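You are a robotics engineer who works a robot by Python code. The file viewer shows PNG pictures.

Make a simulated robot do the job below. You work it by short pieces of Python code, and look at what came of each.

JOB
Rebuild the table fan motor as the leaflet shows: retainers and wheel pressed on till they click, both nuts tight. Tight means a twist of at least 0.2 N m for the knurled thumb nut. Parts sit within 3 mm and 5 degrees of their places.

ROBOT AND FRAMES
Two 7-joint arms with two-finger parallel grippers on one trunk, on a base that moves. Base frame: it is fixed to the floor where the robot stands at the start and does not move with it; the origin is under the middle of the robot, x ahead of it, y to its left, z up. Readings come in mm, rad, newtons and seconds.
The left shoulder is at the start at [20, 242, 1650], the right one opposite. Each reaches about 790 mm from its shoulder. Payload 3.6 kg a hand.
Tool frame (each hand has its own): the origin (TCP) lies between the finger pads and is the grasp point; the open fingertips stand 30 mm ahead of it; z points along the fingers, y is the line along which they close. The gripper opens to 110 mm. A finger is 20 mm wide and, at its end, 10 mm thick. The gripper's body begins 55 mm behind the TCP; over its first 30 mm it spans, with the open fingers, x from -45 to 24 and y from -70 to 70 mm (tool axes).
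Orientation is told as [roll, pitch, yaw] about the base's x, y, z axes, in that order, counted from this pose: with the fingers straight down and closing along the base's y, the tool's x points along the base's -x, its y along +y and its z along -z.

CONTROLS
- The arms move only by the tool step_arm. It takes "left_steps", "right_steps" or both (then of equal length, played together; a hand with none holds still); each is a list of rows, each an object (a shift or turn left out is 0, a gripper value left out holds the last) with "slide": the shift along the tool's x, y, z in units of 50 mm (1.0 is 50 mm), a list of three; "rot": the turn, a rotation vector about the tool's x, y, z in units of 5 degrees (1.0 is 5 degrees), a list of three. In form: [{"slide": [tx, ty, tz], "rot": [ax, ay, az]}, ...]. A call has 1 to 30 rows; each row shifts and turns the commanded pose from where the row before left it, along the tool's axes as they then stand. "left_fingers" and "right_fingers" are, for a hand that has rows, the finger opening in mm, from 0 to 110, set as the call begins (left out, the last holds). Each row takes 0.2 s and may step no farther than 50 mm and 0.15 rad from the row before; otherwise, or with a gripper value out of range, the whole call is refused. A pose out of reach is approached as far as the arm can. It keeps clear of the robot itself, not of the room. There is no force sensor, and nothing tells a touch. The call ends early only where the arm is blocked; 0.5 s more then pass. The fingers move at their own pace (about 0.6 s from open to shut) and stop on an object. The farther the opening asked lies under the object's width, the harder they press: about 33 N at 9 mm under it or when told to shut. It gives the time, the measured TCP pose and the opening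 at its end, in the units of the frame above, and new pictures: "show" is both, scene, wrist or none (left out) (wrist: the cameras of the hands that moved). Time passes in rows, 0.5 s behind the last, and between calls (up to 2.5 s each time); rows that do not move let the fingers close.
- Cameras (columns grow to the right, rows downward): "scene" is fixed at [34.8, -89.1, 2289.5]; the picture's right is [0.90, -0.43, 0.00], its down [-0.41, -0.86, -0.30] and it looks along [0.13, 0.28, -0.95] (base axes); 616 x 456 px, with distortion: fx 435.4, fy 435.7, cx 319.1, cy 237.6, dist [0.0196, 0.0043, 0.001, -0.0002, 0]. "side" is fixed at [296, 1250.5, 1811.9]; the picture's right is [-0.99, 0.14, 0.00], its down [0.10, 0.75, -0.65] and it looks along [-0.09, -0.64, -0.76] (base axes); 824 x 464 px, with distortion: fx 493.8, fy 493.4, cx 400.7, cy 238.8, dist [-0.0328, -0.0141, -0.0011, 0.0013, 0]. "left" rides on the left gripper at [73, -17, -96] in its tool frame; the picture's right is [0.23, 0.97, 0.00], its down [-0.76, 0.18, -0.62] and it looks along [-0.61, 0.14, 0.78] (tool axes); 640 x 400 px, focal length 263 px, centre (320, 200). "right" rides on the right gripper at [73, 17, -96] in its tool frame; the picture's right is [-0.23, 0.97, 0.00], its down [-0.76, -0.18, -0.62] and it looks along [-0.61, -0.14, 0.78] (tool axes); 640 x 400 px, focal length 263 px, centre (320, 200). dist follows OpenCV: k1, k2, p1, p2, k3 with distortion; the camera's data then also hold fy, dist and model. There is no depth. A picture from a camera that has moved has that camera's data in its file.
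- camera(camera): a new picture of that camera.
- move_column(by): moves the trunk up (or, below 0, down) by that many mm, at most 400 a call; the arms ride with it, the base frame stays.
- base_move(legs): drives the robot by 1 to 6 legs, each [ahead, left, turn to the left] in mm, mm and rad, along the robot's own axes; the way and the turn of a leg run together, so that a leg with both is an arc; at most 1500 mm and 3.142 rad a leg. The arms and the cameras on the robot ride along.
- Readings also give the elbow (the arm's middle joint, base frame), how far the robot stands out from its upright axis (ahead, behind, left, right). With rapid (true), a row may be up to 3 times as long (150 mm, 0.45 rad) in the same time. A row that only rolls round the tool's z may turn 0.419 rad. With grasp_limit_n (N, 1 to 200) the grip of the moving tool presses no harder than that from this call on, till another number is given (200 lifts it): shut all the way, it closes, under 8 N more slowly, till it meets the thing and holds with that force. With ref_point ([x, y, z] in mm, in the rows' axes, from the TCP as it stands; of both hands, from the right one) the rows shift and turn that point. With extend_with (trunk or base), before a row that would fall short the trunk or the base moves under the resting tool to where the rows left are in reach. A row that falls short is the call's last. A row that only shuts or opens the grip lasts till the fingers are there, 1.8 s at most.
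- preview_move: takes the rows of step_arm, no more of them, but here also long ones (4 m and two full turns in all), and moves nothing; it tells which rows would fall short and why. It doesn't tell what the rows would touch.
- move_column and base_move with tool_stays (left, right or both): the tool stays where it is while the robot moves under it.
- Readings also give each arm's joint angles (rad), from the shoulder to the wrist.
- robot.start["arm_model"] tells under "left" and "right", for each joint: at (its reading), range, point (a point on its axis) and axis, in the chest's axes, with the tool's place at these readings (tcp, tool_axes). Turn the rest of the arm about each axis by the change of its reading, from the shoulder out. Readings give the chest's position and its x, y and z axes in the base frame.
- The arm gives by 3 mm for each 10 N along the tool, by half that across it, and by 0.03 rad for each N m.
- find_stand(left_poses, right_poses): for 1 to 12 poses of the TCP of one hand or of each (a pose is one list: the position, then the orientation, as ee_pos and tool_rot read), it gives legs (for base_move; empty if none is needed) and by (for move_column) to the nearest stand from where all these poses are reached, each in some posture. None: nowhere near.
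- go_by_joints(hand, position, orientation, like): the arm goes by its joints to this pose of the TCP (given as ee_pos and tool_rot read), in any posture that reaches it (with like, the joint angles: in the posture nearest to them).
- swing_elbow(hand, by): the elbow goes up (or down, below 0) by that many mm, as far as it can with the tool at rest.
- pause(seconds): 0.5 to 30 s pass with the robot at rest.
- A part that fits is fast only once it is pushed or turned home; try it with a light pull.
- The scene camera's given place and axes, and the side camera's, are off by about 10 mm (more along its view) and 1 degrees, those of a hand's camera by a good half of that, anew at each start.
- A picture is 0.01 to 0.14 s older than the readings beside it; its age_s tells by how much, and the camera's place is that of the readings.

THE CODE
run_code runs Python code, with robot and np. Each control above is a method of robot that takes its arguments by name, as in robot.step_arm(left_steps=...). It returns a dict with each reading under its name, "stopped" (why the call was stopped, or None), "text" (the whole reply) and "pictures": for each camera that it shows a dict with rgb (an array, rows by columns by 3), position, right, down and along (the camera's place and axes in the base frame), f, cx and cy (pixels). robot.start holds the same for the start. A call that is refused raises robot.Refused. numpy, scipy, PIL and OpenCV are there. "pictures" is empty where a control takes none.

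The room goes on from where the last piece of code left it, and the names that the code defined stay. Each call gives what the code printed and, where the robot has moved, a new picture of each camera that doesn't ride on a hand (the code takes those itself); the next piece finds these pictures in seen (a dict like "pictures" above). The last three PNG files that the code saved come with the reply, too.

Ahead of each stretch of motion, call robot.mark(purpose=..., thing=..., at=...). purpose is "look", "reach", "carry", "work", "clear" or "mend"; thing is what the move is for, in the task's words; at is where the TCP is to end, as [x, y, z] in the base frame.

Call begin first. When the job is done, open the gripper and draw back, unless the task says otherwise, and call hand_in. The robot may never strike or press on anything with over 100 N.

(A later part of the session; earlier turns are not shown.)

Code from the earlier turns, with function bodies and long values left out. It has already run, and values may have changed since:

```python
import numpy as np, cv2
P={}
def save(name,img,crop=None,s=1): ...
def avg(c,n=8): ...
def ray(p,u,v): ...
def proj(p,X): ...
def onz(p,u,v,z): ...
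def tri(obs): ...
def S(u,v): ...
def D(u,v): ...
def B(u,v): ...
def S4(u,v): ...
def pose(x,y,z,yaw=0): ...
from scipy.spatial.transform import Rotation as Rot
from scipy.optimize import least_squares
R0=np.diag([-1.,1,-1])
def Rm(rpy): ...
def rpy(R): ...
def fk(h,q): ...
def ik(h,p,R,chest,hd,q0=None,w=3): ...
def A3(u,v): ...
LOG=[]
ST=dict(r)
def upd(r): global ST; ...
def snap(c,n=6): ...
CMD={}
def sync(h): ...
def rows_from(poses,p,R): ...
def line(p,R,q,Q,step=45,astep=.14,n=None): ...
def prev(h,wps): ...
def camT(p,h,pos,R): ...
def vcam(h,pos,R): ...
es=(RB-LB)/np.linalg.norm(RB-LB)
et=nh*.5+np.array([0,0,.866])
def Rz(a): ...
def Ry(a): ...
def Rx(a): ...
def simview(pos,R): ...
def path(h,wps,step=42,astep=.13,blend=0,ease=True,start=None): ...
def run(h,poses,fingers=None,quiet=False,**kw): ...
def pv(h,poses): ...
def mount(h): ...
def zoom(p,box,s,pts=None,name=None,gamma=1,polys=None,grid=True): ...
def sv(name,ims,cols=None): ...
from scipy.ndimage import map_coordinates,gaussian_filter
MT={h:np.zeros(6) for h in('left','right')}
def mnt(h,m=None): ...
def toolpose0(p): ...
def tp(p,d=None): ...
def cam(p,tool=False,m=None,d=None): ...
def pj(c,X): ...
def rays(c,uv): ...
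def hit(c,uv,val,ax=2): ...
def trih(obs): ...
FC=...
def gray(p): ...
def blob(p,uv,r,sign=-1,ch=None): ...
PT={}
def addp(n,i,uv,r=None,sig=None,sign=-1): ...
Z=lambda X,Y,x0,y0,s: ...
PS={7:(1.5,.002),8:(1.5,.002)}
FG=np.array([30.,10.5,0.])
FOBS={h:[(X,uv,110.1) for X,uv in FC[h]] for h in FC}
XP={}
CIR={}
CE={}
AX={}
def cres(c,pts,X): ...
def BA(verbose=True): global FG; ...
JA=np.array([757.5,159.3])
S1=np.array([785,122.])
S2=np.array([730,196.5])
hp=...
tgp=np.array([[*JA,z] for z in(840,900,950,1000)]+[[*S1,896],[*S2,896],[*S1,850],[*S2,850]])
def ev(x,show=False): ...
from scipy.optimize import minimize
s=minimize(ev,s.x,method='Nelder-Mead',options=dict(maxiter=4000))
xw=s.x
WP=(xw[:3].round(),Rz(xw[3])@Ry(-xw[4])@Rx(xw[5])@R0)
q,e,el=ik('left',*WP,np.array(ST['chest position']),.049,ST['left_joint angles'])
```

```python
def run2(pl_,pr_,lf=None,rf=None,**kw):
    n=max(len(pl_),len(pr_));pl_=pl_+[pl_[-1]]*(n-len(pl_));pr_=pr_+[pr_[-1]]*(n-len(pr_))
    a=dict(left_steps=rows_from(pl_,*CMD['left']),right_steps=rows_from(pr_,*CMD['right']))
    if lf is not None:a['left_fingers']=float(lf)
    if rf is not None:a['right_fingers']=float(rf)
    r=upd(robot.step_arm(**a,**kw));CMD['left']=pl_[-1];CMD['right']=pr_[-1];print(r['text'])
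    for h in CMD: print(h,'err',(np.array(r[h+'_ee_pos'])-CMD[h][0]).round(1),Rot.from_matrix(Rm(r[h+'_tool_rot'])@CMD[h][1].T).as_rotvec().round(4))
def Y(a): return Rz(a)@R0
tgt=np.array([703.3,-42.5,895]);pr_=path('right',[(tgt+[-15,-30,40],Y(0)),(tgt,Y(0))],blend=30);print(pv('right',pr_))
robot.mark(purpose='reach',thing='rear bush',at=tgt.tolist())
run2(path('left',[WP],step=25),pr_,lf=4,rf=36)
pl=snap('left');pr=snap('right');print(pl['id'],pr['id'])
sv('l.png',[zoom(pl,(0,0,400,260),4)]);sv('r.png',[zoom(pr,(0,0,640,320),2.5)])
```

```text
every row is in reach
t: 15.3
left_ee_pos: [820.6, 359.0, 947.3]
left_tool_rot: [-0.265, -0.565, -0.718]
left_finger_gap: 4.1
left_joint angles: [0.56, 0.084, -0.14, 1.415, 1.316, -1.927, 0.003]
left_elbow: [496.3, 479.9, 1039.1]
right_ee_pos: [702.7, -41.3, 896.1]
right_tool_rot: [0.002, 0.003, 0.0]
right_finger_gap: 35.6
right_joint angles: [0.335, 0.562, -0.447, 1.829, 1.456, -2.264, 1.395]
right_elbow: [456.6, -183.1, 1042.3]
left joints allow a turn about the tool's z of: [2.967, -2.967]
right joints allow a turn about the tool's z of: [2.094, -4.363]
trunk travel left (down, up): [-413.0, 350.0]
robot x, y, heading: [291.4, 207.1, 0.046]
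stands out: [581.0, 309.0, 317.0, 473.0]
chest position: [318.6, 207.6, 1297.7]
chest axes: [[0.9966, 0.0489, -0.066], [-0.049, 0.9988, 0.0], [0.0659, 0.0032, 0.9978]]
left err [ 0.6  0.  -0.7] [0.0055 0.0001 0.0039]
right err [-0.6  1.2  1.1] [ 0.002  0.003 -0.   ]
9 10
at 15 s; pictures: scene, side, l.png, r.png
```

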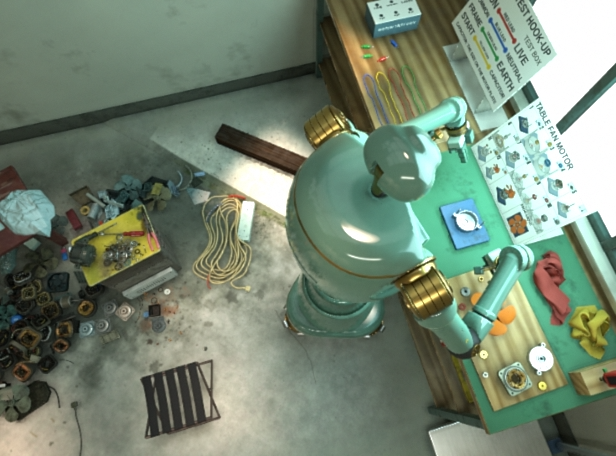

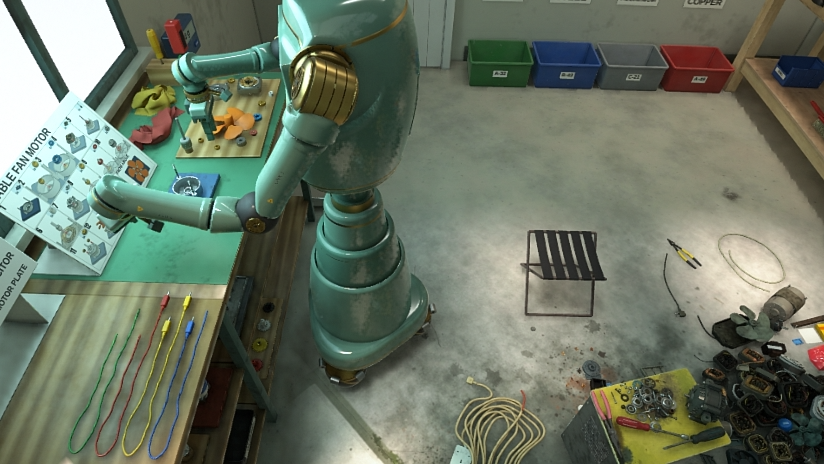

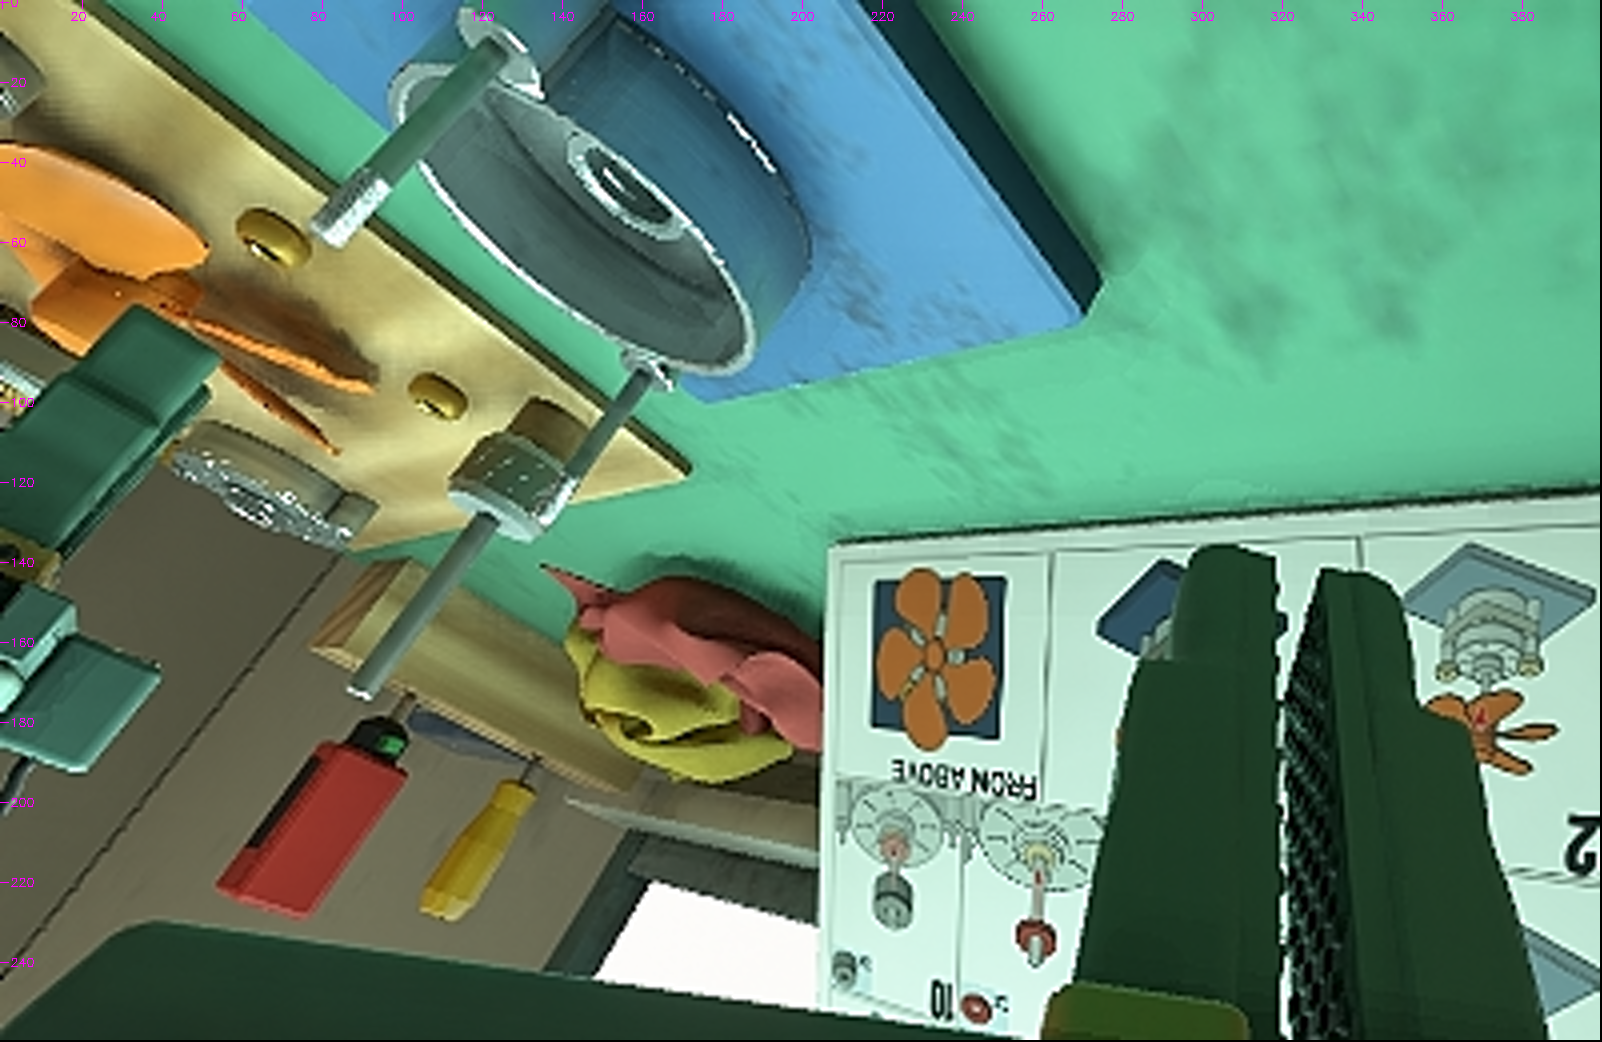

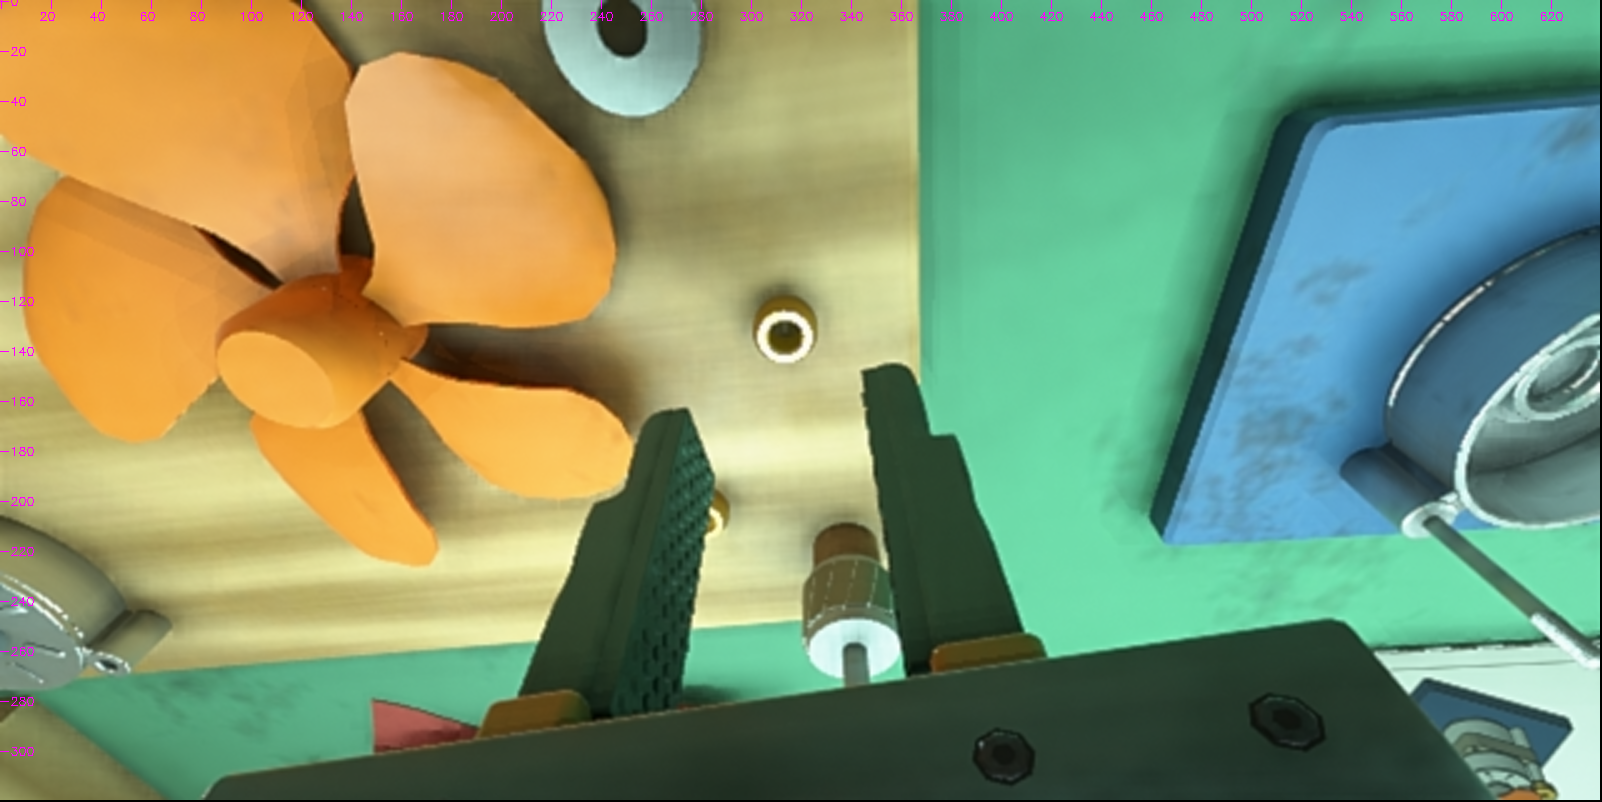

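```python
def cpts(X,n=72,a0=0,a1=360):
    a=np.radians(np.linspace(a0,a1,n,endpoint=(a1-a0<360)));return np.c_[X[0]+X[3]*np.cos(a),X[1]+X[3]*np.sin(a),np.full(n,X[2])]
def edges(p,c,X,w=2.5,pol=0,a0=0,a1=360,n=72,ch=None,minr=.25):
    """edge points near circle X; pol +1: brighter outside, -1: brighter inside, 0: colour magnitude"""
    q=pj(c,cpts(X,n,a0,a1));X2=np.array(X,float);X2[3]+=.05;t=pj(c,cpts(X,n,a0+.2,a1+.2))-q;nr=np.c_[t[:,1],-t[:,0]];nr/=np.linalg.norm(nr,axis=1)[:,None]
    nr*=np.sign(((pj(c,cpts(X2,n,a0,a1))-q)*nr).sum(1))[:,None]
    return edge_search(p,q,nr,w,pol,ch,minr)
def edge_search(p,q,nr,w,pol=0,ch=None,minr=.25):
    s=np.arange(-w-.5,w+.51,.125);Q=q[:,None]+nr[:,None]*s[None,:,None];tg_=np.c_[-nr[:,1],nr[:,0]]
    if 'sm' not in p: p['sm']=gaussian_filter(p['f32'],(.5,.5,0))
    V=np.mean([np.stack([map_coordinates(p['sm'][...,k],[(Q+o*tg_[:,None])[...,1],(Q+o*tg_[:,None])[...,0]],order=3,mode='nearest') for k in range(3)],-1) for o in(-.4,.4)],0)
    G=(V[:,8:]-V[:,:-8]);s=s[4:-4]
    g=np.linalg.norm(G,axis=2) if pol==0 else pol*(G@np.array(ch if ch is not None else[1/3]*3))
    k=g.argmax(1);m=g.max(1);ok=(k>0)&(k<len(s)-1)&(m>minr*np.percentile(m,75))&(m>2)&(q[:,0]>2)&(q[:,0]<637)&(q[:,1]>2)&(q[:,1]<397)
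    return (q+nr*s[k][:,None])[ok]
def fitc(p,X,free=(0,1,3),c=None,w=(3,1.5),**kw):
    c=c or cam(p);X=np.array(X,float);free=list(free)
    for ww in w:
        e=edges(p,c,X,ww,**kw)
        def f(v): Y_=X.copy();Y_[free]=v;return cres(c,e,Y_)
        s=least_squares(f,X[free],loss='cauchy',f_scale=.3);X[free]=s.x
    keep=np.abs(s.fun)<.6
    return X,e[keep],float(np.sqrt((s.fun[keep]**2).mean()))
def viewc(p,Xs,s=None,es=None,c=None,mar=8,gamma=1,size=500,n=48):
    c=c or cam(p);qs=[pj(c,cpts(X,n)) for X in Xs];A=np.vstack(qs);lo=np.clip(A.min(0)-mar,[-50,-50],[600,360]);hi=np.clip(A.max(0)+mar,lo+20,[680,440])
    s=s or max(1,int(size/max(hi-lo)))
    return zoom(p,(*lo,*hi),s,polys=qs if es is None else es,gamma=gamma)
addp('stud2',9,(82.0,58.2),sig=.8);addp('ear2',9,(123.5,13.5),sig=.8);addp('ear1',9,(161.5,92),sig=.8);addp('stud1',9,(134.3,130),sig=1);addp('c2',9,(170.5,119),sig=.8);addp('c3',9,(87,137),sig=1)
addp('ear1',10,(572,207.5),sig=.8);addp('bushA',10,(313.3,133.6),sig=.4);addp('wheel',10,(109.8,151.5),sig=.6);addp('bushA',9,(65.5,62),sig=1);addp('ce2',10,(42,265),sig=.7)
FOBS['right']+=[((10,-55,30),(275.2,163),35.6),((10,55,30),(344.5,148),35.6)]
FOBS['left']+=[((10,-55,30),(317.5,138.7),4.1),((10,55,30),(330.2,141.6),4.1)]
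BA()
J=(XP['ear1']+XP['ear2'])/2;print(J)
sv('a.png',[viewc(LOG[i],[[*J,37],[*J,34.5],[*J[:2],824,11]]) for i in(0,1,2,9,10,7)],3)
sv('b.png',[viewc(LOG[i],[[*XP['bushA'],6]],mar=12) for i in(10,9,6)],3)
```

```text
cost 197.2 n 97
L [-9.1651  1.1112  8.3447  0.0022  0.0065  0.0045] [0.3754 0.3243 0.7307 0.0026 0.0021 0.0014]
R [1.0681 3.1508 3.4232 0.0035 0.0034 0.    ] [0.4172 0.3412 0.7635 0.0028 0.002  0.0015]
FG [29.78  9.64  1.04] [[0.3, 0.1], [-0.6, 0.3], [-0.2, 0.0], [-0.1, 0.0], [0.4, -0.1], [0.1, -0.3]] [[0.5, 0.0], [-0.2, 0.3], [0.1, 0.5], [-0.1, -0.5], [-0.4, -0.4], [0.0, 0.1]]
0 [-0.4 -0.4  0. ] [-0.4  0.4 -0.6] | 1 [-0.  -0.2  0.1] [ 0.2 -0.  -0.9] | 2 [ 0.2  0.1 -0.1] [ 0.1 -0.1  0.2] | 6 [-0.3  0.3 -0. ] [ 0.2  0.1 -0. ] | 7 [0.7 0.2 1. ] [ 0.1 -0.9  0.3] | 8 [0.6 0.3 0.5] [ 0.2 -0.7  0.7] | 9 [ 0.2  0.1 -0.2] [ 0.3 -0.2  0.6] | 10 [ 0.1 -0.   0. ] [-0.4  0.1  0.6] | 
c4 [ 516.8 -425.5  809.1] [0.9 1.1 1.9] [(1, [-0.3, 0.1]), (6, [0.2, -0.2]), (8, [-0.1, 0.3])]
c3 [ 778.5 -454.   811.5] [1.8 1.4 2. ] [(1, [0.1, -0.3]), (6, [-0.5, -0.0]), (8, [0.5, 0.1]), (9, [1.0, 0.4])]
sleeve [ 546.1 -318.6  819.1] [0.9 1.1 5.4] [(1, [-0.0, -0.0]), (6, [0.0, 0.0])]
nut1 [ 573.7 -261.5  825. ] [0.7 0.5 1.8] [(1, [0.1, -0.0]), (6, [-0.1, 0.0]), (7, [-0.0, -0.0])]
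blue [ 585.5 -185.2  821.5] [0.8 0.6 1.7] [(1, [-0.2, -0.4]), (6, [0.1, 0.2]), (7, [0.1, 0.0])]
red [591.4 -96.3 822.4] [1.  1.5 2.5] [(1, [0.1, -0.2]), (6, [-0.2, 0.2]), (8, [0.2, -0.0])]
cap [627.5 -57.4 826.5] [0.9 1.1 1.7] [(1, [-0.1, 0.1]), (6, [0.1, -0.0]), (8, [-0.0, -0.0])]
bushA [701.1 -41.8 822.1] [0.6 0.5 1.1] [(1, [0.0, 0.9]), (6, [0.1, 0.5]), (8, [0.1, -0.1]), (7, [-0.4, 0.1]), (10, [-0.0, -0.3]), (9, [0.5, 0.1])]
sh1 [ 588.4 -398.3  838.4] [0.8 0.7 1.4] [(1, [0.0, 0.0]), (6, [-0.0, -0.0]), (8, [0.0, -0.0])]
sh2 [ 588.1 -333.2  838.3] [0.7 0.6 1.4] [(1, [0.0, -0.0]), (6, [0.0, -0.1]), (8, [-0.1, 0.2])]
sh3 [ 653.1 -333.   838.4] [0.9 0.6 1.4] [(1, [-0.1, -0.0]), (6, [0.1, -0.0]), (8, [-0.0, 0.1])]
sh4 [ 653.3 -397.8  839.2] [0.9 0.7 1.5] [(1, [-0.0, 0.1]), (6, [-0.1, 0.1]), (8, [0.2, -0.4])]
nut2 [ 693.6 -422.1  825.2] [1.2 0.8 1.7] [(1, [0.1, -0.1]), (8, [-0.1, 0.2])]
ce1 [ 702.9 -383.5  833.8] [1.3 0.9 1.9] [(1, [-0.1, 0.0]), (6, [0.0, 0.0]), (8, [0.1, -0.2])]
ce2 [ 764.3 -315.   834.4] [0.9 0.6 1.2] [(1, [-0.0, 0.0]), (6, [0.0, -0.0]), (10, [-0.0, -0.1])]
wheel [ 684.8 -175.9  837.1] [9.1 1.9 7.9] [(1, [-0.3, -17.8]), (6, [0.2, -24.2]), (10, [0.1, 12.0])]
stud1 [783.1 122.5 897.1] [0.7 0.8 1.1] [(1, [0.2, 0.9]), (0, [-0.0, -0.5]), (9, [0.4, -0.6])]
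ear1 [782.8 123.3 849. ] [0.7 0.7 1. ] [(1, [-0.1, 0.5]), (0, [0.5, -0.3]), (7, [-0.2, 0.1]), (9, [-0.3, 1.0]), (10, [-0.0, -0.6])]
stud2 [729.3 196.3 897. ] [0.5 0.8 1. ] [(0, [-0.6, 0.2]), (2, [0.4, -0.2]), (9, [-0.3, 0.3])]
ear2 [729.  196.7 849.4] [0.6 0.8 1.1] [(0, [-0.1, -0.2]), (2, [-0.4, 0.5]), (7, [0.2, 0.2]), (9, [0.4, -0.9])]
c2 [827.7 -17.8 810.6] [1.2 1.6 1.7] [(0, [-0.3, -0.0]), (7, [0.4, -0.0]), (9, [0.4, -0.1])]
[755.92243966 160.01338396 849.23879559]
at 15 s; pictures: a.png, b.png
```

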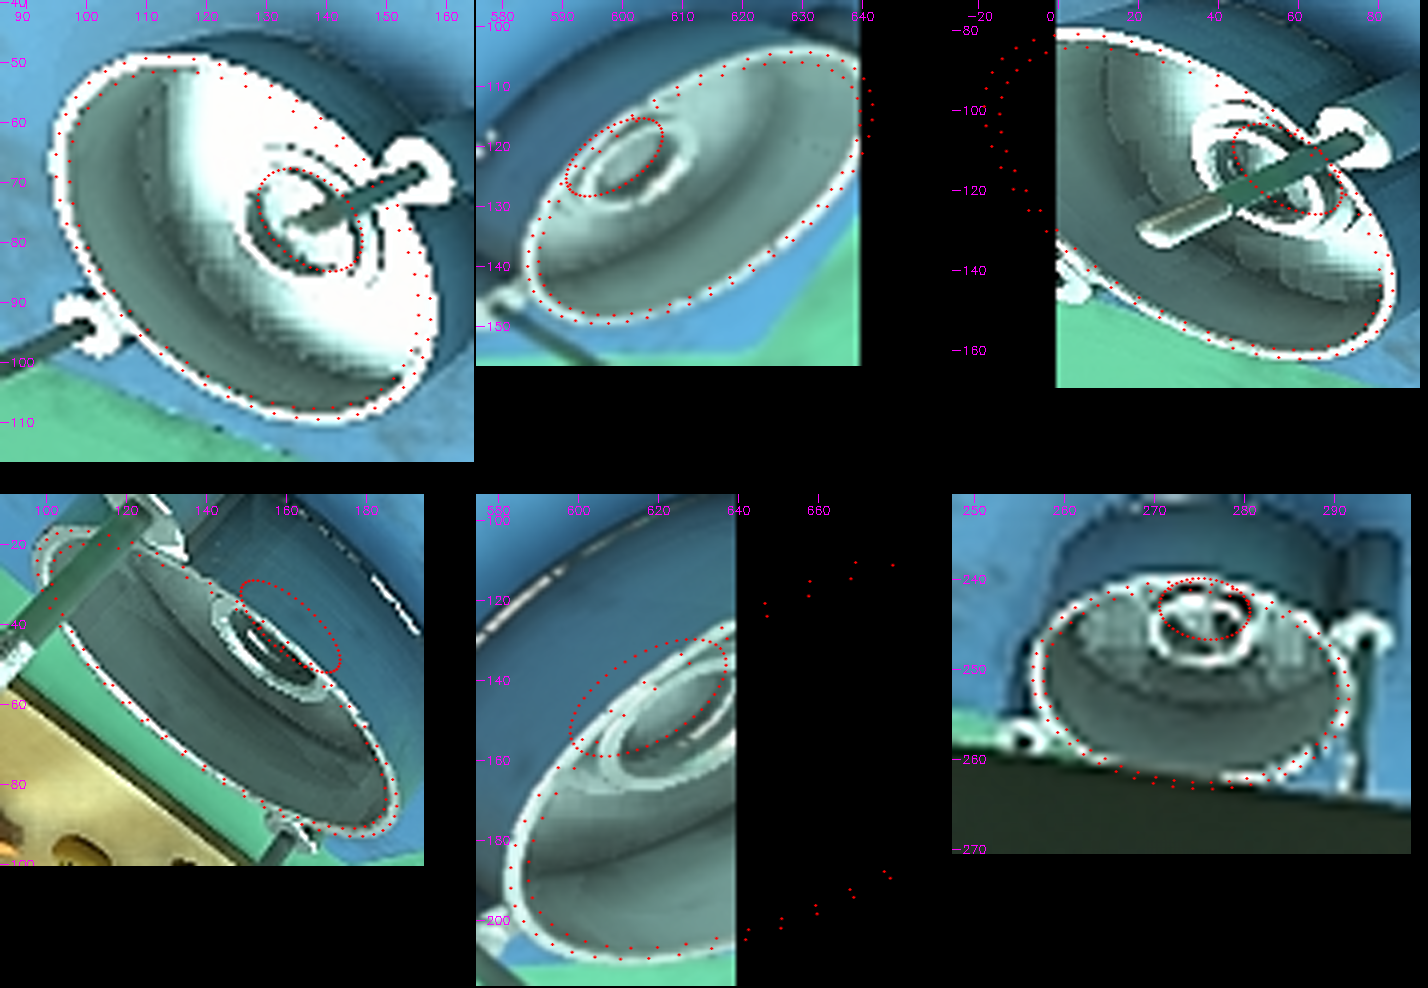

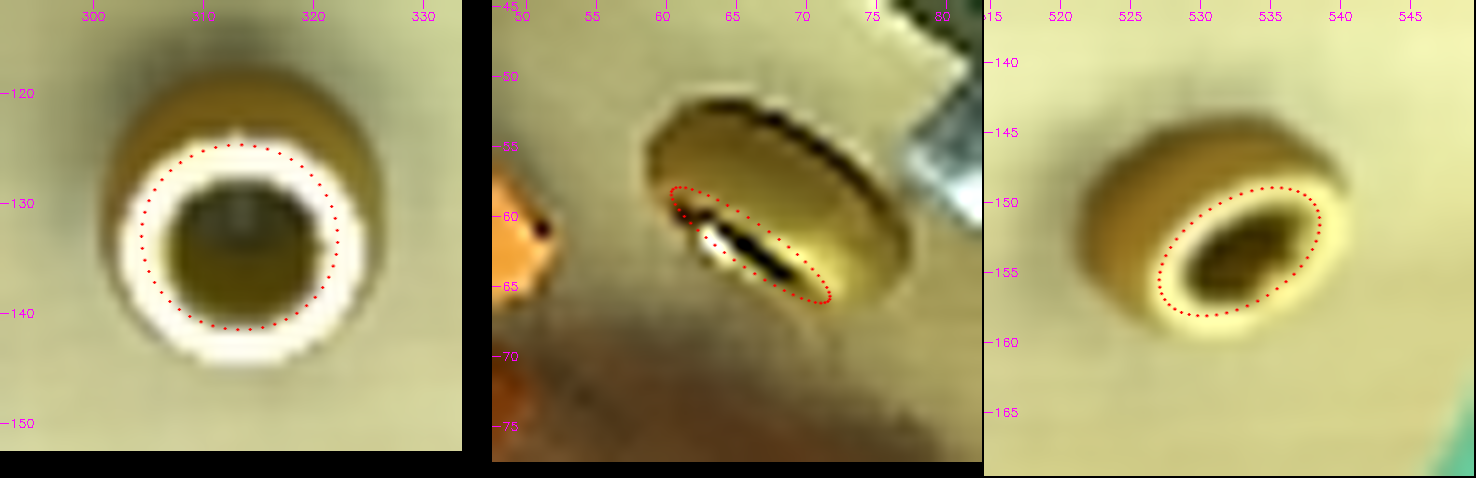

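```python
s1=avg('scene');d1=avg('side')
sv('a.png',[zoom(P['scene'],(430,250,570,420),5),zoom(s1,(430,250,570,420),5)])
sv('b.png',[zoom(P['side'],(165,65,295,170),6),zoom(d1,(165,65,295,170),6)])
print(hit(cam(LOG[10]),(109.8,151.5),851),hit(cam(LOG[6]),PT['wheel'][6][0],851),hit(cam(LOG[1]),PT['wheel'][1][0],851))
print(pj(cam(LOG[10]),XP['cap']),pj(cam(LOG[9]),XP['cap']))
for q,R in pr_: print(q.round())
```

```text
[[ 672.84435013 -156.20120977  851.        ]] [[ 708.68900622 -178.87742157  851.        ]] [[ 708.29149829 -178.55340063  851.        ]]
[[247.54954117   8.41370094]] [[-16.49825475  15.82701374]]
[ 595. -261.  996.]
[ 611. -227.  985.]
[ 628. -194.  974.]
[ 645. -160.  963.]
[ 661. -126.  953.]
[678. -93. 941.]
[693. -63. 921.]
[700. -48. 902.]
[703. -42. 895.]
at 15 s; pictures: a.png, b.png
```

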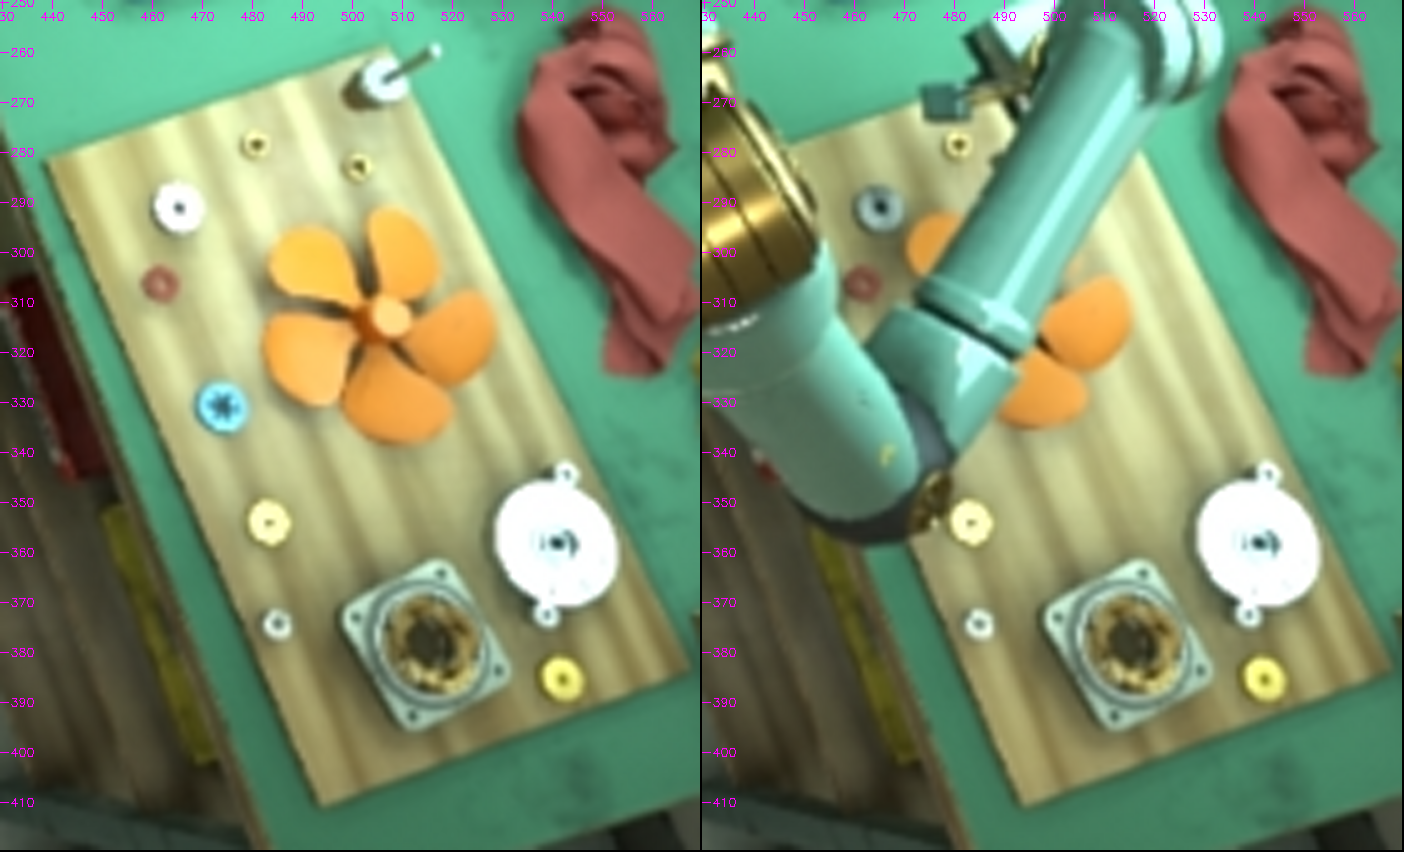

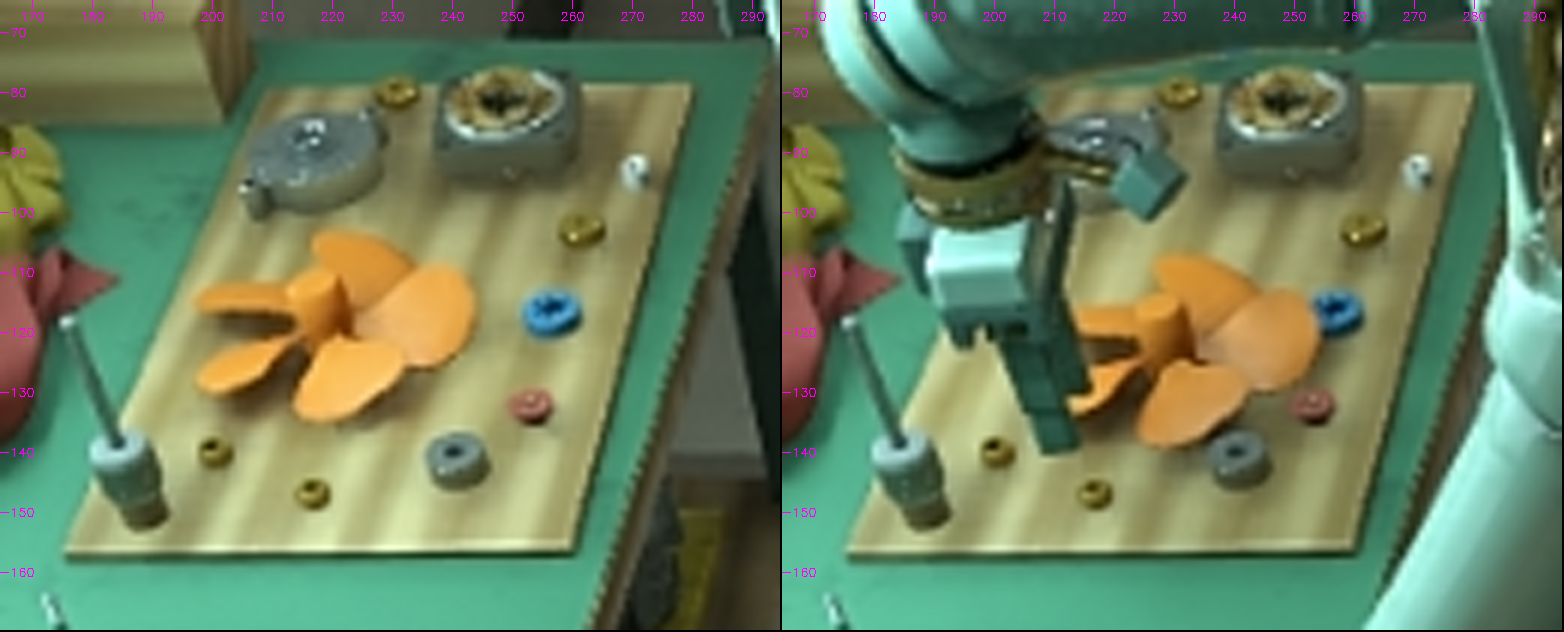

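```python
del PT['wheel'][10];del XP['wheel']
def addc(n,i,X=None,sig=.3,free=(0,1,3),ax=None,**kw):
    X=np.array(CIR[n] if X is None else X,float);Xf,e,rms=fitc(LOG[i],X,free=free,**kw)
    if n not in CIR: CIR[n]=Xf
    CE.setdefault(n,{})[i]=(e,sig)
    if ax: AX[n]=ax
    print(n,i,Xf.round(2),len(e),round(rms,2));return viewc(LOG[i],[Xf],es=[e],size=380)
BA(False)
J=(XP['ear1']+XP['ear2'])/2;ims=[]
for i in(0,1,2,9,10): ims.append(addc('rimo',i,[*J,37.2],pol=-1,ax='J',w=(1.5,1)))
for i in(0,1,2,9,10): ims.append(addc('rimi',i,[*J,34.6],pol=1,ax='J',w=(1.5,1)))
sv('a.png',ims,5);ims=[]
for i in(10,6): ims.append(addc('bAi',i,[*XP['bushA'],4.4],pol=1,ax='bA',w=(2,1)))
for i in(10,): ims.append(addc('bAo',i,[*XP['bushA'],7.2],pol=-1,ax='bA',w=(2,1)))
for i in(1,6,8,10): ims.append(addc('capo',i,[*XP['cap'],17],pol=-1,ch=[0,0,1],ax='cap',w=(3,1.5)))
for i in(6,10): ims.append(addc('capi',i,[*XP['cap'],4.7],pol=1,ax='cap',w=(3,1.5)))
sv('b.png',ims,5)
del PT['bushA'][10],PT['bushA'][6]
BA('c')
```

```text
cost 26.6 n 95
L [-9.1094  1.0919  8.374   0.0017  0.0066  0.0043] [0.3739 0.3245 0.731  0.0026 0.0021 0.0014]
R [1.299  3.2261 3.5558 0.0016 0.0033 0.0006] [0.4146 0.3409 0.7636 0.0027 0.002  0.0015]
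FG [29.78  9.65  1.04] [[0.3, 0.1], [-0.6, 0.3], [-0.2, 0.0], [-0.1, 0.0], [0.4, -0.1], [0.1, -0.3]] [[0.5, 0.1], [-0.1, 0.3], [0.1, 0.4], [-0.1, -0.5], [-0.4, -0.4], [0.0, 0.1]]
rimo 0 [756.29 160.21 849.32  38.01] 68 0.19
rimo 1 [755.92 159.78 849.32  38.18] 55 0.22
rimo 2 [755.79 159.75 849.32  37.93] 48 0.2
rimo 9 [755.99 160.73 849.32  37.49] 54 0.25
rimo 10 [755.82 160.64 849.32  38.57] 29 0.22
rimi 0 [756.19 160.24 849.32  35.6 ] 48 0.17
rimi 1 [756.28 159.26 849.32  34.76] 51 0.25
rimi 2 [755.73 159.9  849.32  35.56] 42 0.21
rimi 9 [755.8  161.48 849.32  34.76] 59 0.23
rimi 10 [756.04 159.93 849.32  35.47] 13 0.19
bAi 10 [701.97 -41.78 822.09   4.89] 72 0.16
bAi 6 [702.35 -41.01 822.09   4.46] 62 0.19
bAo 10 [701.85 -41.82 822.09   7.41] 72 0.13
capo 1 [628.1  -57.57 826.45  15.76] 72 0.18
capo 6 [628.13 -57.44 826.45  15.6 ] 72 0.19
capo 8 [628.33 -57.45 826.45  15.81] 51 0.22
capo 10 [628.13 -57.26 826.45  15.58] 41 0.16
capi 6 [628.26 -57.42 826.45   4.66] 72 0.12
capi 10 [628.23 -57.2  826.45   5.03] 53 0.11
cost 85.8 n 1131
L [-9.1192  1.2658  8.0367  0.0024  0.0055  0.0039] [0.3122 0.2869 0.713  0.002  0.0018 0.0012]
R [1.1037 3.2542 3.2202 0.0032 0.0028 0.0005] [0.3448 0.2576 0.7547 0.0022 0.0014 0.0012]
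FG [29.57  9.64  1.05] [[0.4, 0.1], [-0.5, 0.3], [-0.2, 0.0], [-0.1, 0.0], [0.3, -0.1], [0.1, -0.3]] [[0.5, 0.1], [-0.1, 0.3], [0.1, 0.4], [-0.0, -0.5], [-0.4, -0.4], [0.0, 0.1]]
0 [-0.6 -0.6 -0.2] [-0.2  0.8 -0.8] | 1 [ 0.1 -0.2  0.2] [ 0.4 -0.1 -0.8] | 2 [ 0.3 -0.  -0.3] [0.4 0.1 0.2] | 6 [-0.1  0.3  0. ] [ 0.2 -0.   0.1] | 7 [0.9 0.2 0.7] [ 0.1 -0.9  0.5] | 8 [0.6 0.4 0.5] [-0.  -0.6  1.4] | 9 [0.3 0.6 0.5] [-0.6 -0.1  0.4] | 10 [-0.2 -0.1 -0.2] [-0.5  0.3  0.2] | 
rimo [755.73 159.54 849.5   37.92] [0.4 0.4 0.8 0.1] [(0, 0.22), (1, 0.25), (2, 0.22), (9, 0.29), (10, 0.27)]
rimi [755.74 159.55 849.33  35.37] [0.4 0.4 0.8 0.1] [(0, 0.26), (1, 0.4), (2, 0.29), (9, 0.34), (10, 0.2)]
bAi [701.29 -41.77 823.19   4.77] [0.5 0.4 0.9 0.1] [(10, 0.2), (6, 0.31)]
bAo [701.29 -41.77 822.98   7.37] [0.5 0.4 1.  0.1] [(10, 0.14)]
capo [628.   -57.34 826.38  15.6 ] [0.4 0.4 0.9 0.1] [(1, 0.21), (6, 0.19), (8, 0.22), (10, 0.18)]
capi [628.03 -57.33 826.42   4.96] [0.4 0.4 0.9 0.1] [(6, 0.34), (10, 0.19)]
at 15 s; pictures: a.png, b.png
```

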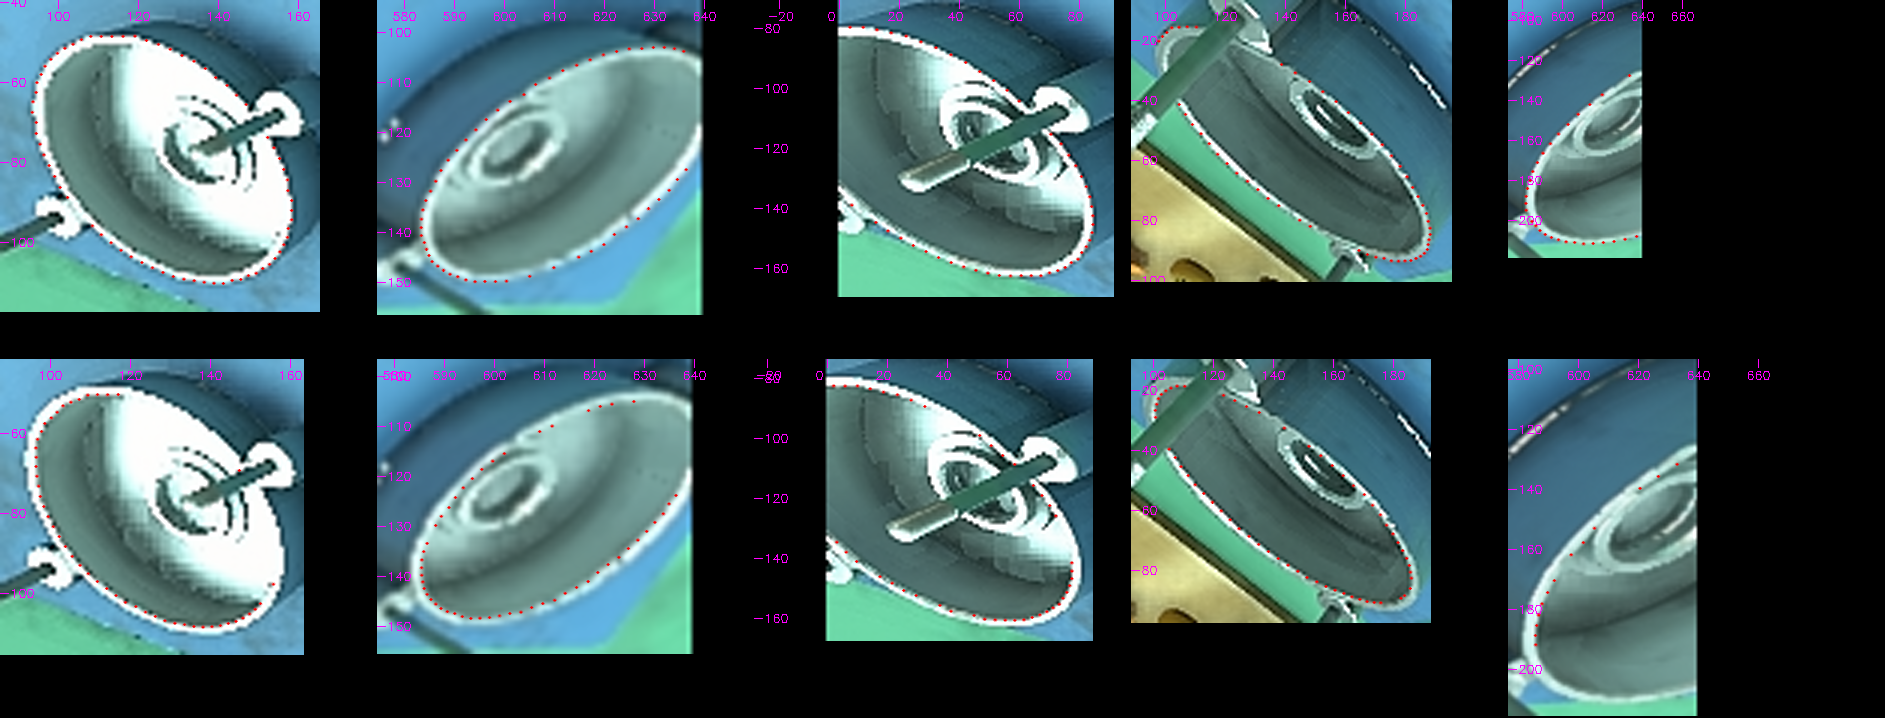

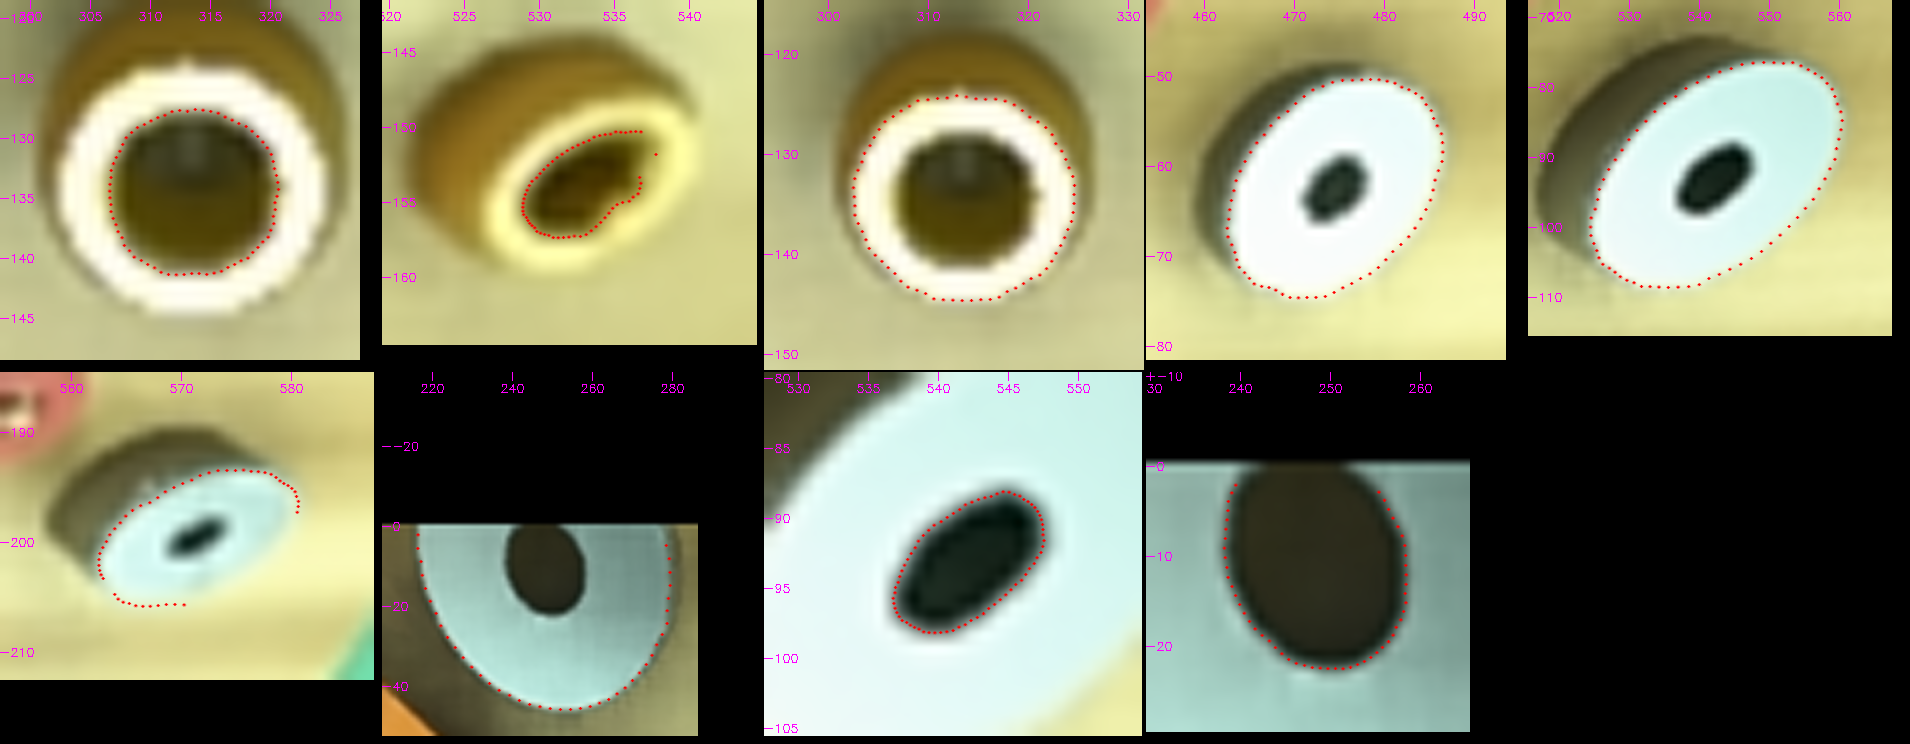

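```python
JA=CIR['rimo'][:2].copy()
for i,kw in((9,{}),(10,{}),(1,{}),(2,{})):
    print(i,fitc(LOG[i],[*JA,835,12.3],free=(2,3),pol=-1,w=(2,1))[::2],fitc(LOG[i],[*JA,835,9.5],free=(2,3),pol=1,w=(2,1))[::2])
def upview(p,X,half=30,s=12,c=None,gamma=1,hz=None):
    """re-project the picture on a vertical plane through X facing the camera; ticks in mm"""
    c=c or cam(p);X=np.array(X,float);d=X-c[0];d[2]=0;d/=np.linalg.norm(d);rt=np.array([d[1],-d[0],0]);hz=hz or half
    a=np.arange(-half,half,1/s);b=np.arange(hz,-hz,-1/s);A,Bm=np.meshgrid(a,b);W=X+A[...,None]*rt+Bm[...,None]*np.array([0,0,1.])
    uv=pj(c,W.reshape(-1,3)).reshape(*A.shape,2).astype(np.float32);im=cv2.remap(p['f32'],uv[...,0],uv[...,1],cv2.INTER_CUBIC)
    im=np.ascontiguousarray((255*np.clip(im/255,0,1)**gamma).astype(np.uint8));st=5 if s>=6 else 10
    for z in range(int(np.ceil((X[2]-hz)/st))*st,int(X[2]+hz)+1,st):
        y=int(round((X[2]+hz-z)*s));cv2.line(im,(0,y),(10,y),(255,0,255),1);cv2.putText(im,str(z),(12,y+4),0,.4,(255,0,255),1)
        x=int(round(half*s));cv2.line(im,(x-3,y),(x+3,y),(255,0,0),1);cv2.line(im,(x,y-3),(x,y+3),(255,0,0),1)
    for u in range(-int(half//st)*st,int(half)+1,st):
        x=int(round((u+half)*s));cv2.line(im,(x,0),(x,10),(255,0,255),1);cv2.putText(im,str(u),(x-8,22),0,.4,(255,0,255),1)
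    return im
sv('a.png',[upview(LOG[9],[*JA,865],55,9),upview(LOG[9],[701.3,-41.8,817],20,14)])
Xr,e=trih([(LOG[9],(90,172.6)),(LOG[10],(341.5,258.5))]);print(Xr,e)
Xr,e=trih([(LOG[9],(121.5,127.5)),(LOG[10],(341.5,258.5))]);print(Xr,e)
sv('b.png',[upview(LOG[9],[Xr[0],Xr[1],875],30,7,hz=75),upview(LOG[10],[*JA,840],40,9)])
```

```text
9 (array([755.73168339, 159.53931792, 833.0351763 ,  12.57513484]), 0.19676894285261692) (array([755.73168339, 159.53931792, 834.33671097,   9.97342212]), 0.3073006896021588)
10 (array([755.73168339, 159.53931792, 832.99127012,  12.62584177]), 0.18154567633619806) (array([755.73168339, 159.53931792, 834.42825524,   9.18296739]), 0.3414329468589348)
1 (array([755.73168339, 159.53931792, 832.7350922 ,  13.00963328]), 0.16558801567981088) (array([755.73168339, 159.53931792, 831.91039743,   9.18474187]), 0.30081171081979596)
2 (array([755.73168339, 159.53931792, 832.53089494,  12.8128363 ]), 0.24216006753446484) (array([755.73168339, 159.53931792, 832.75168927,  10.17673985]), 0.1876094191981298)
[769.98614382 -37.22332196 912.59860706] [[-5.13, -22.43], [7.08, 54.73]]
[786.99065402 -40.57540305 859.35393587] [[0.05, 0.32], [-0.0, -0.62]]
at 15 s; pictures: a.png, b.png
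```

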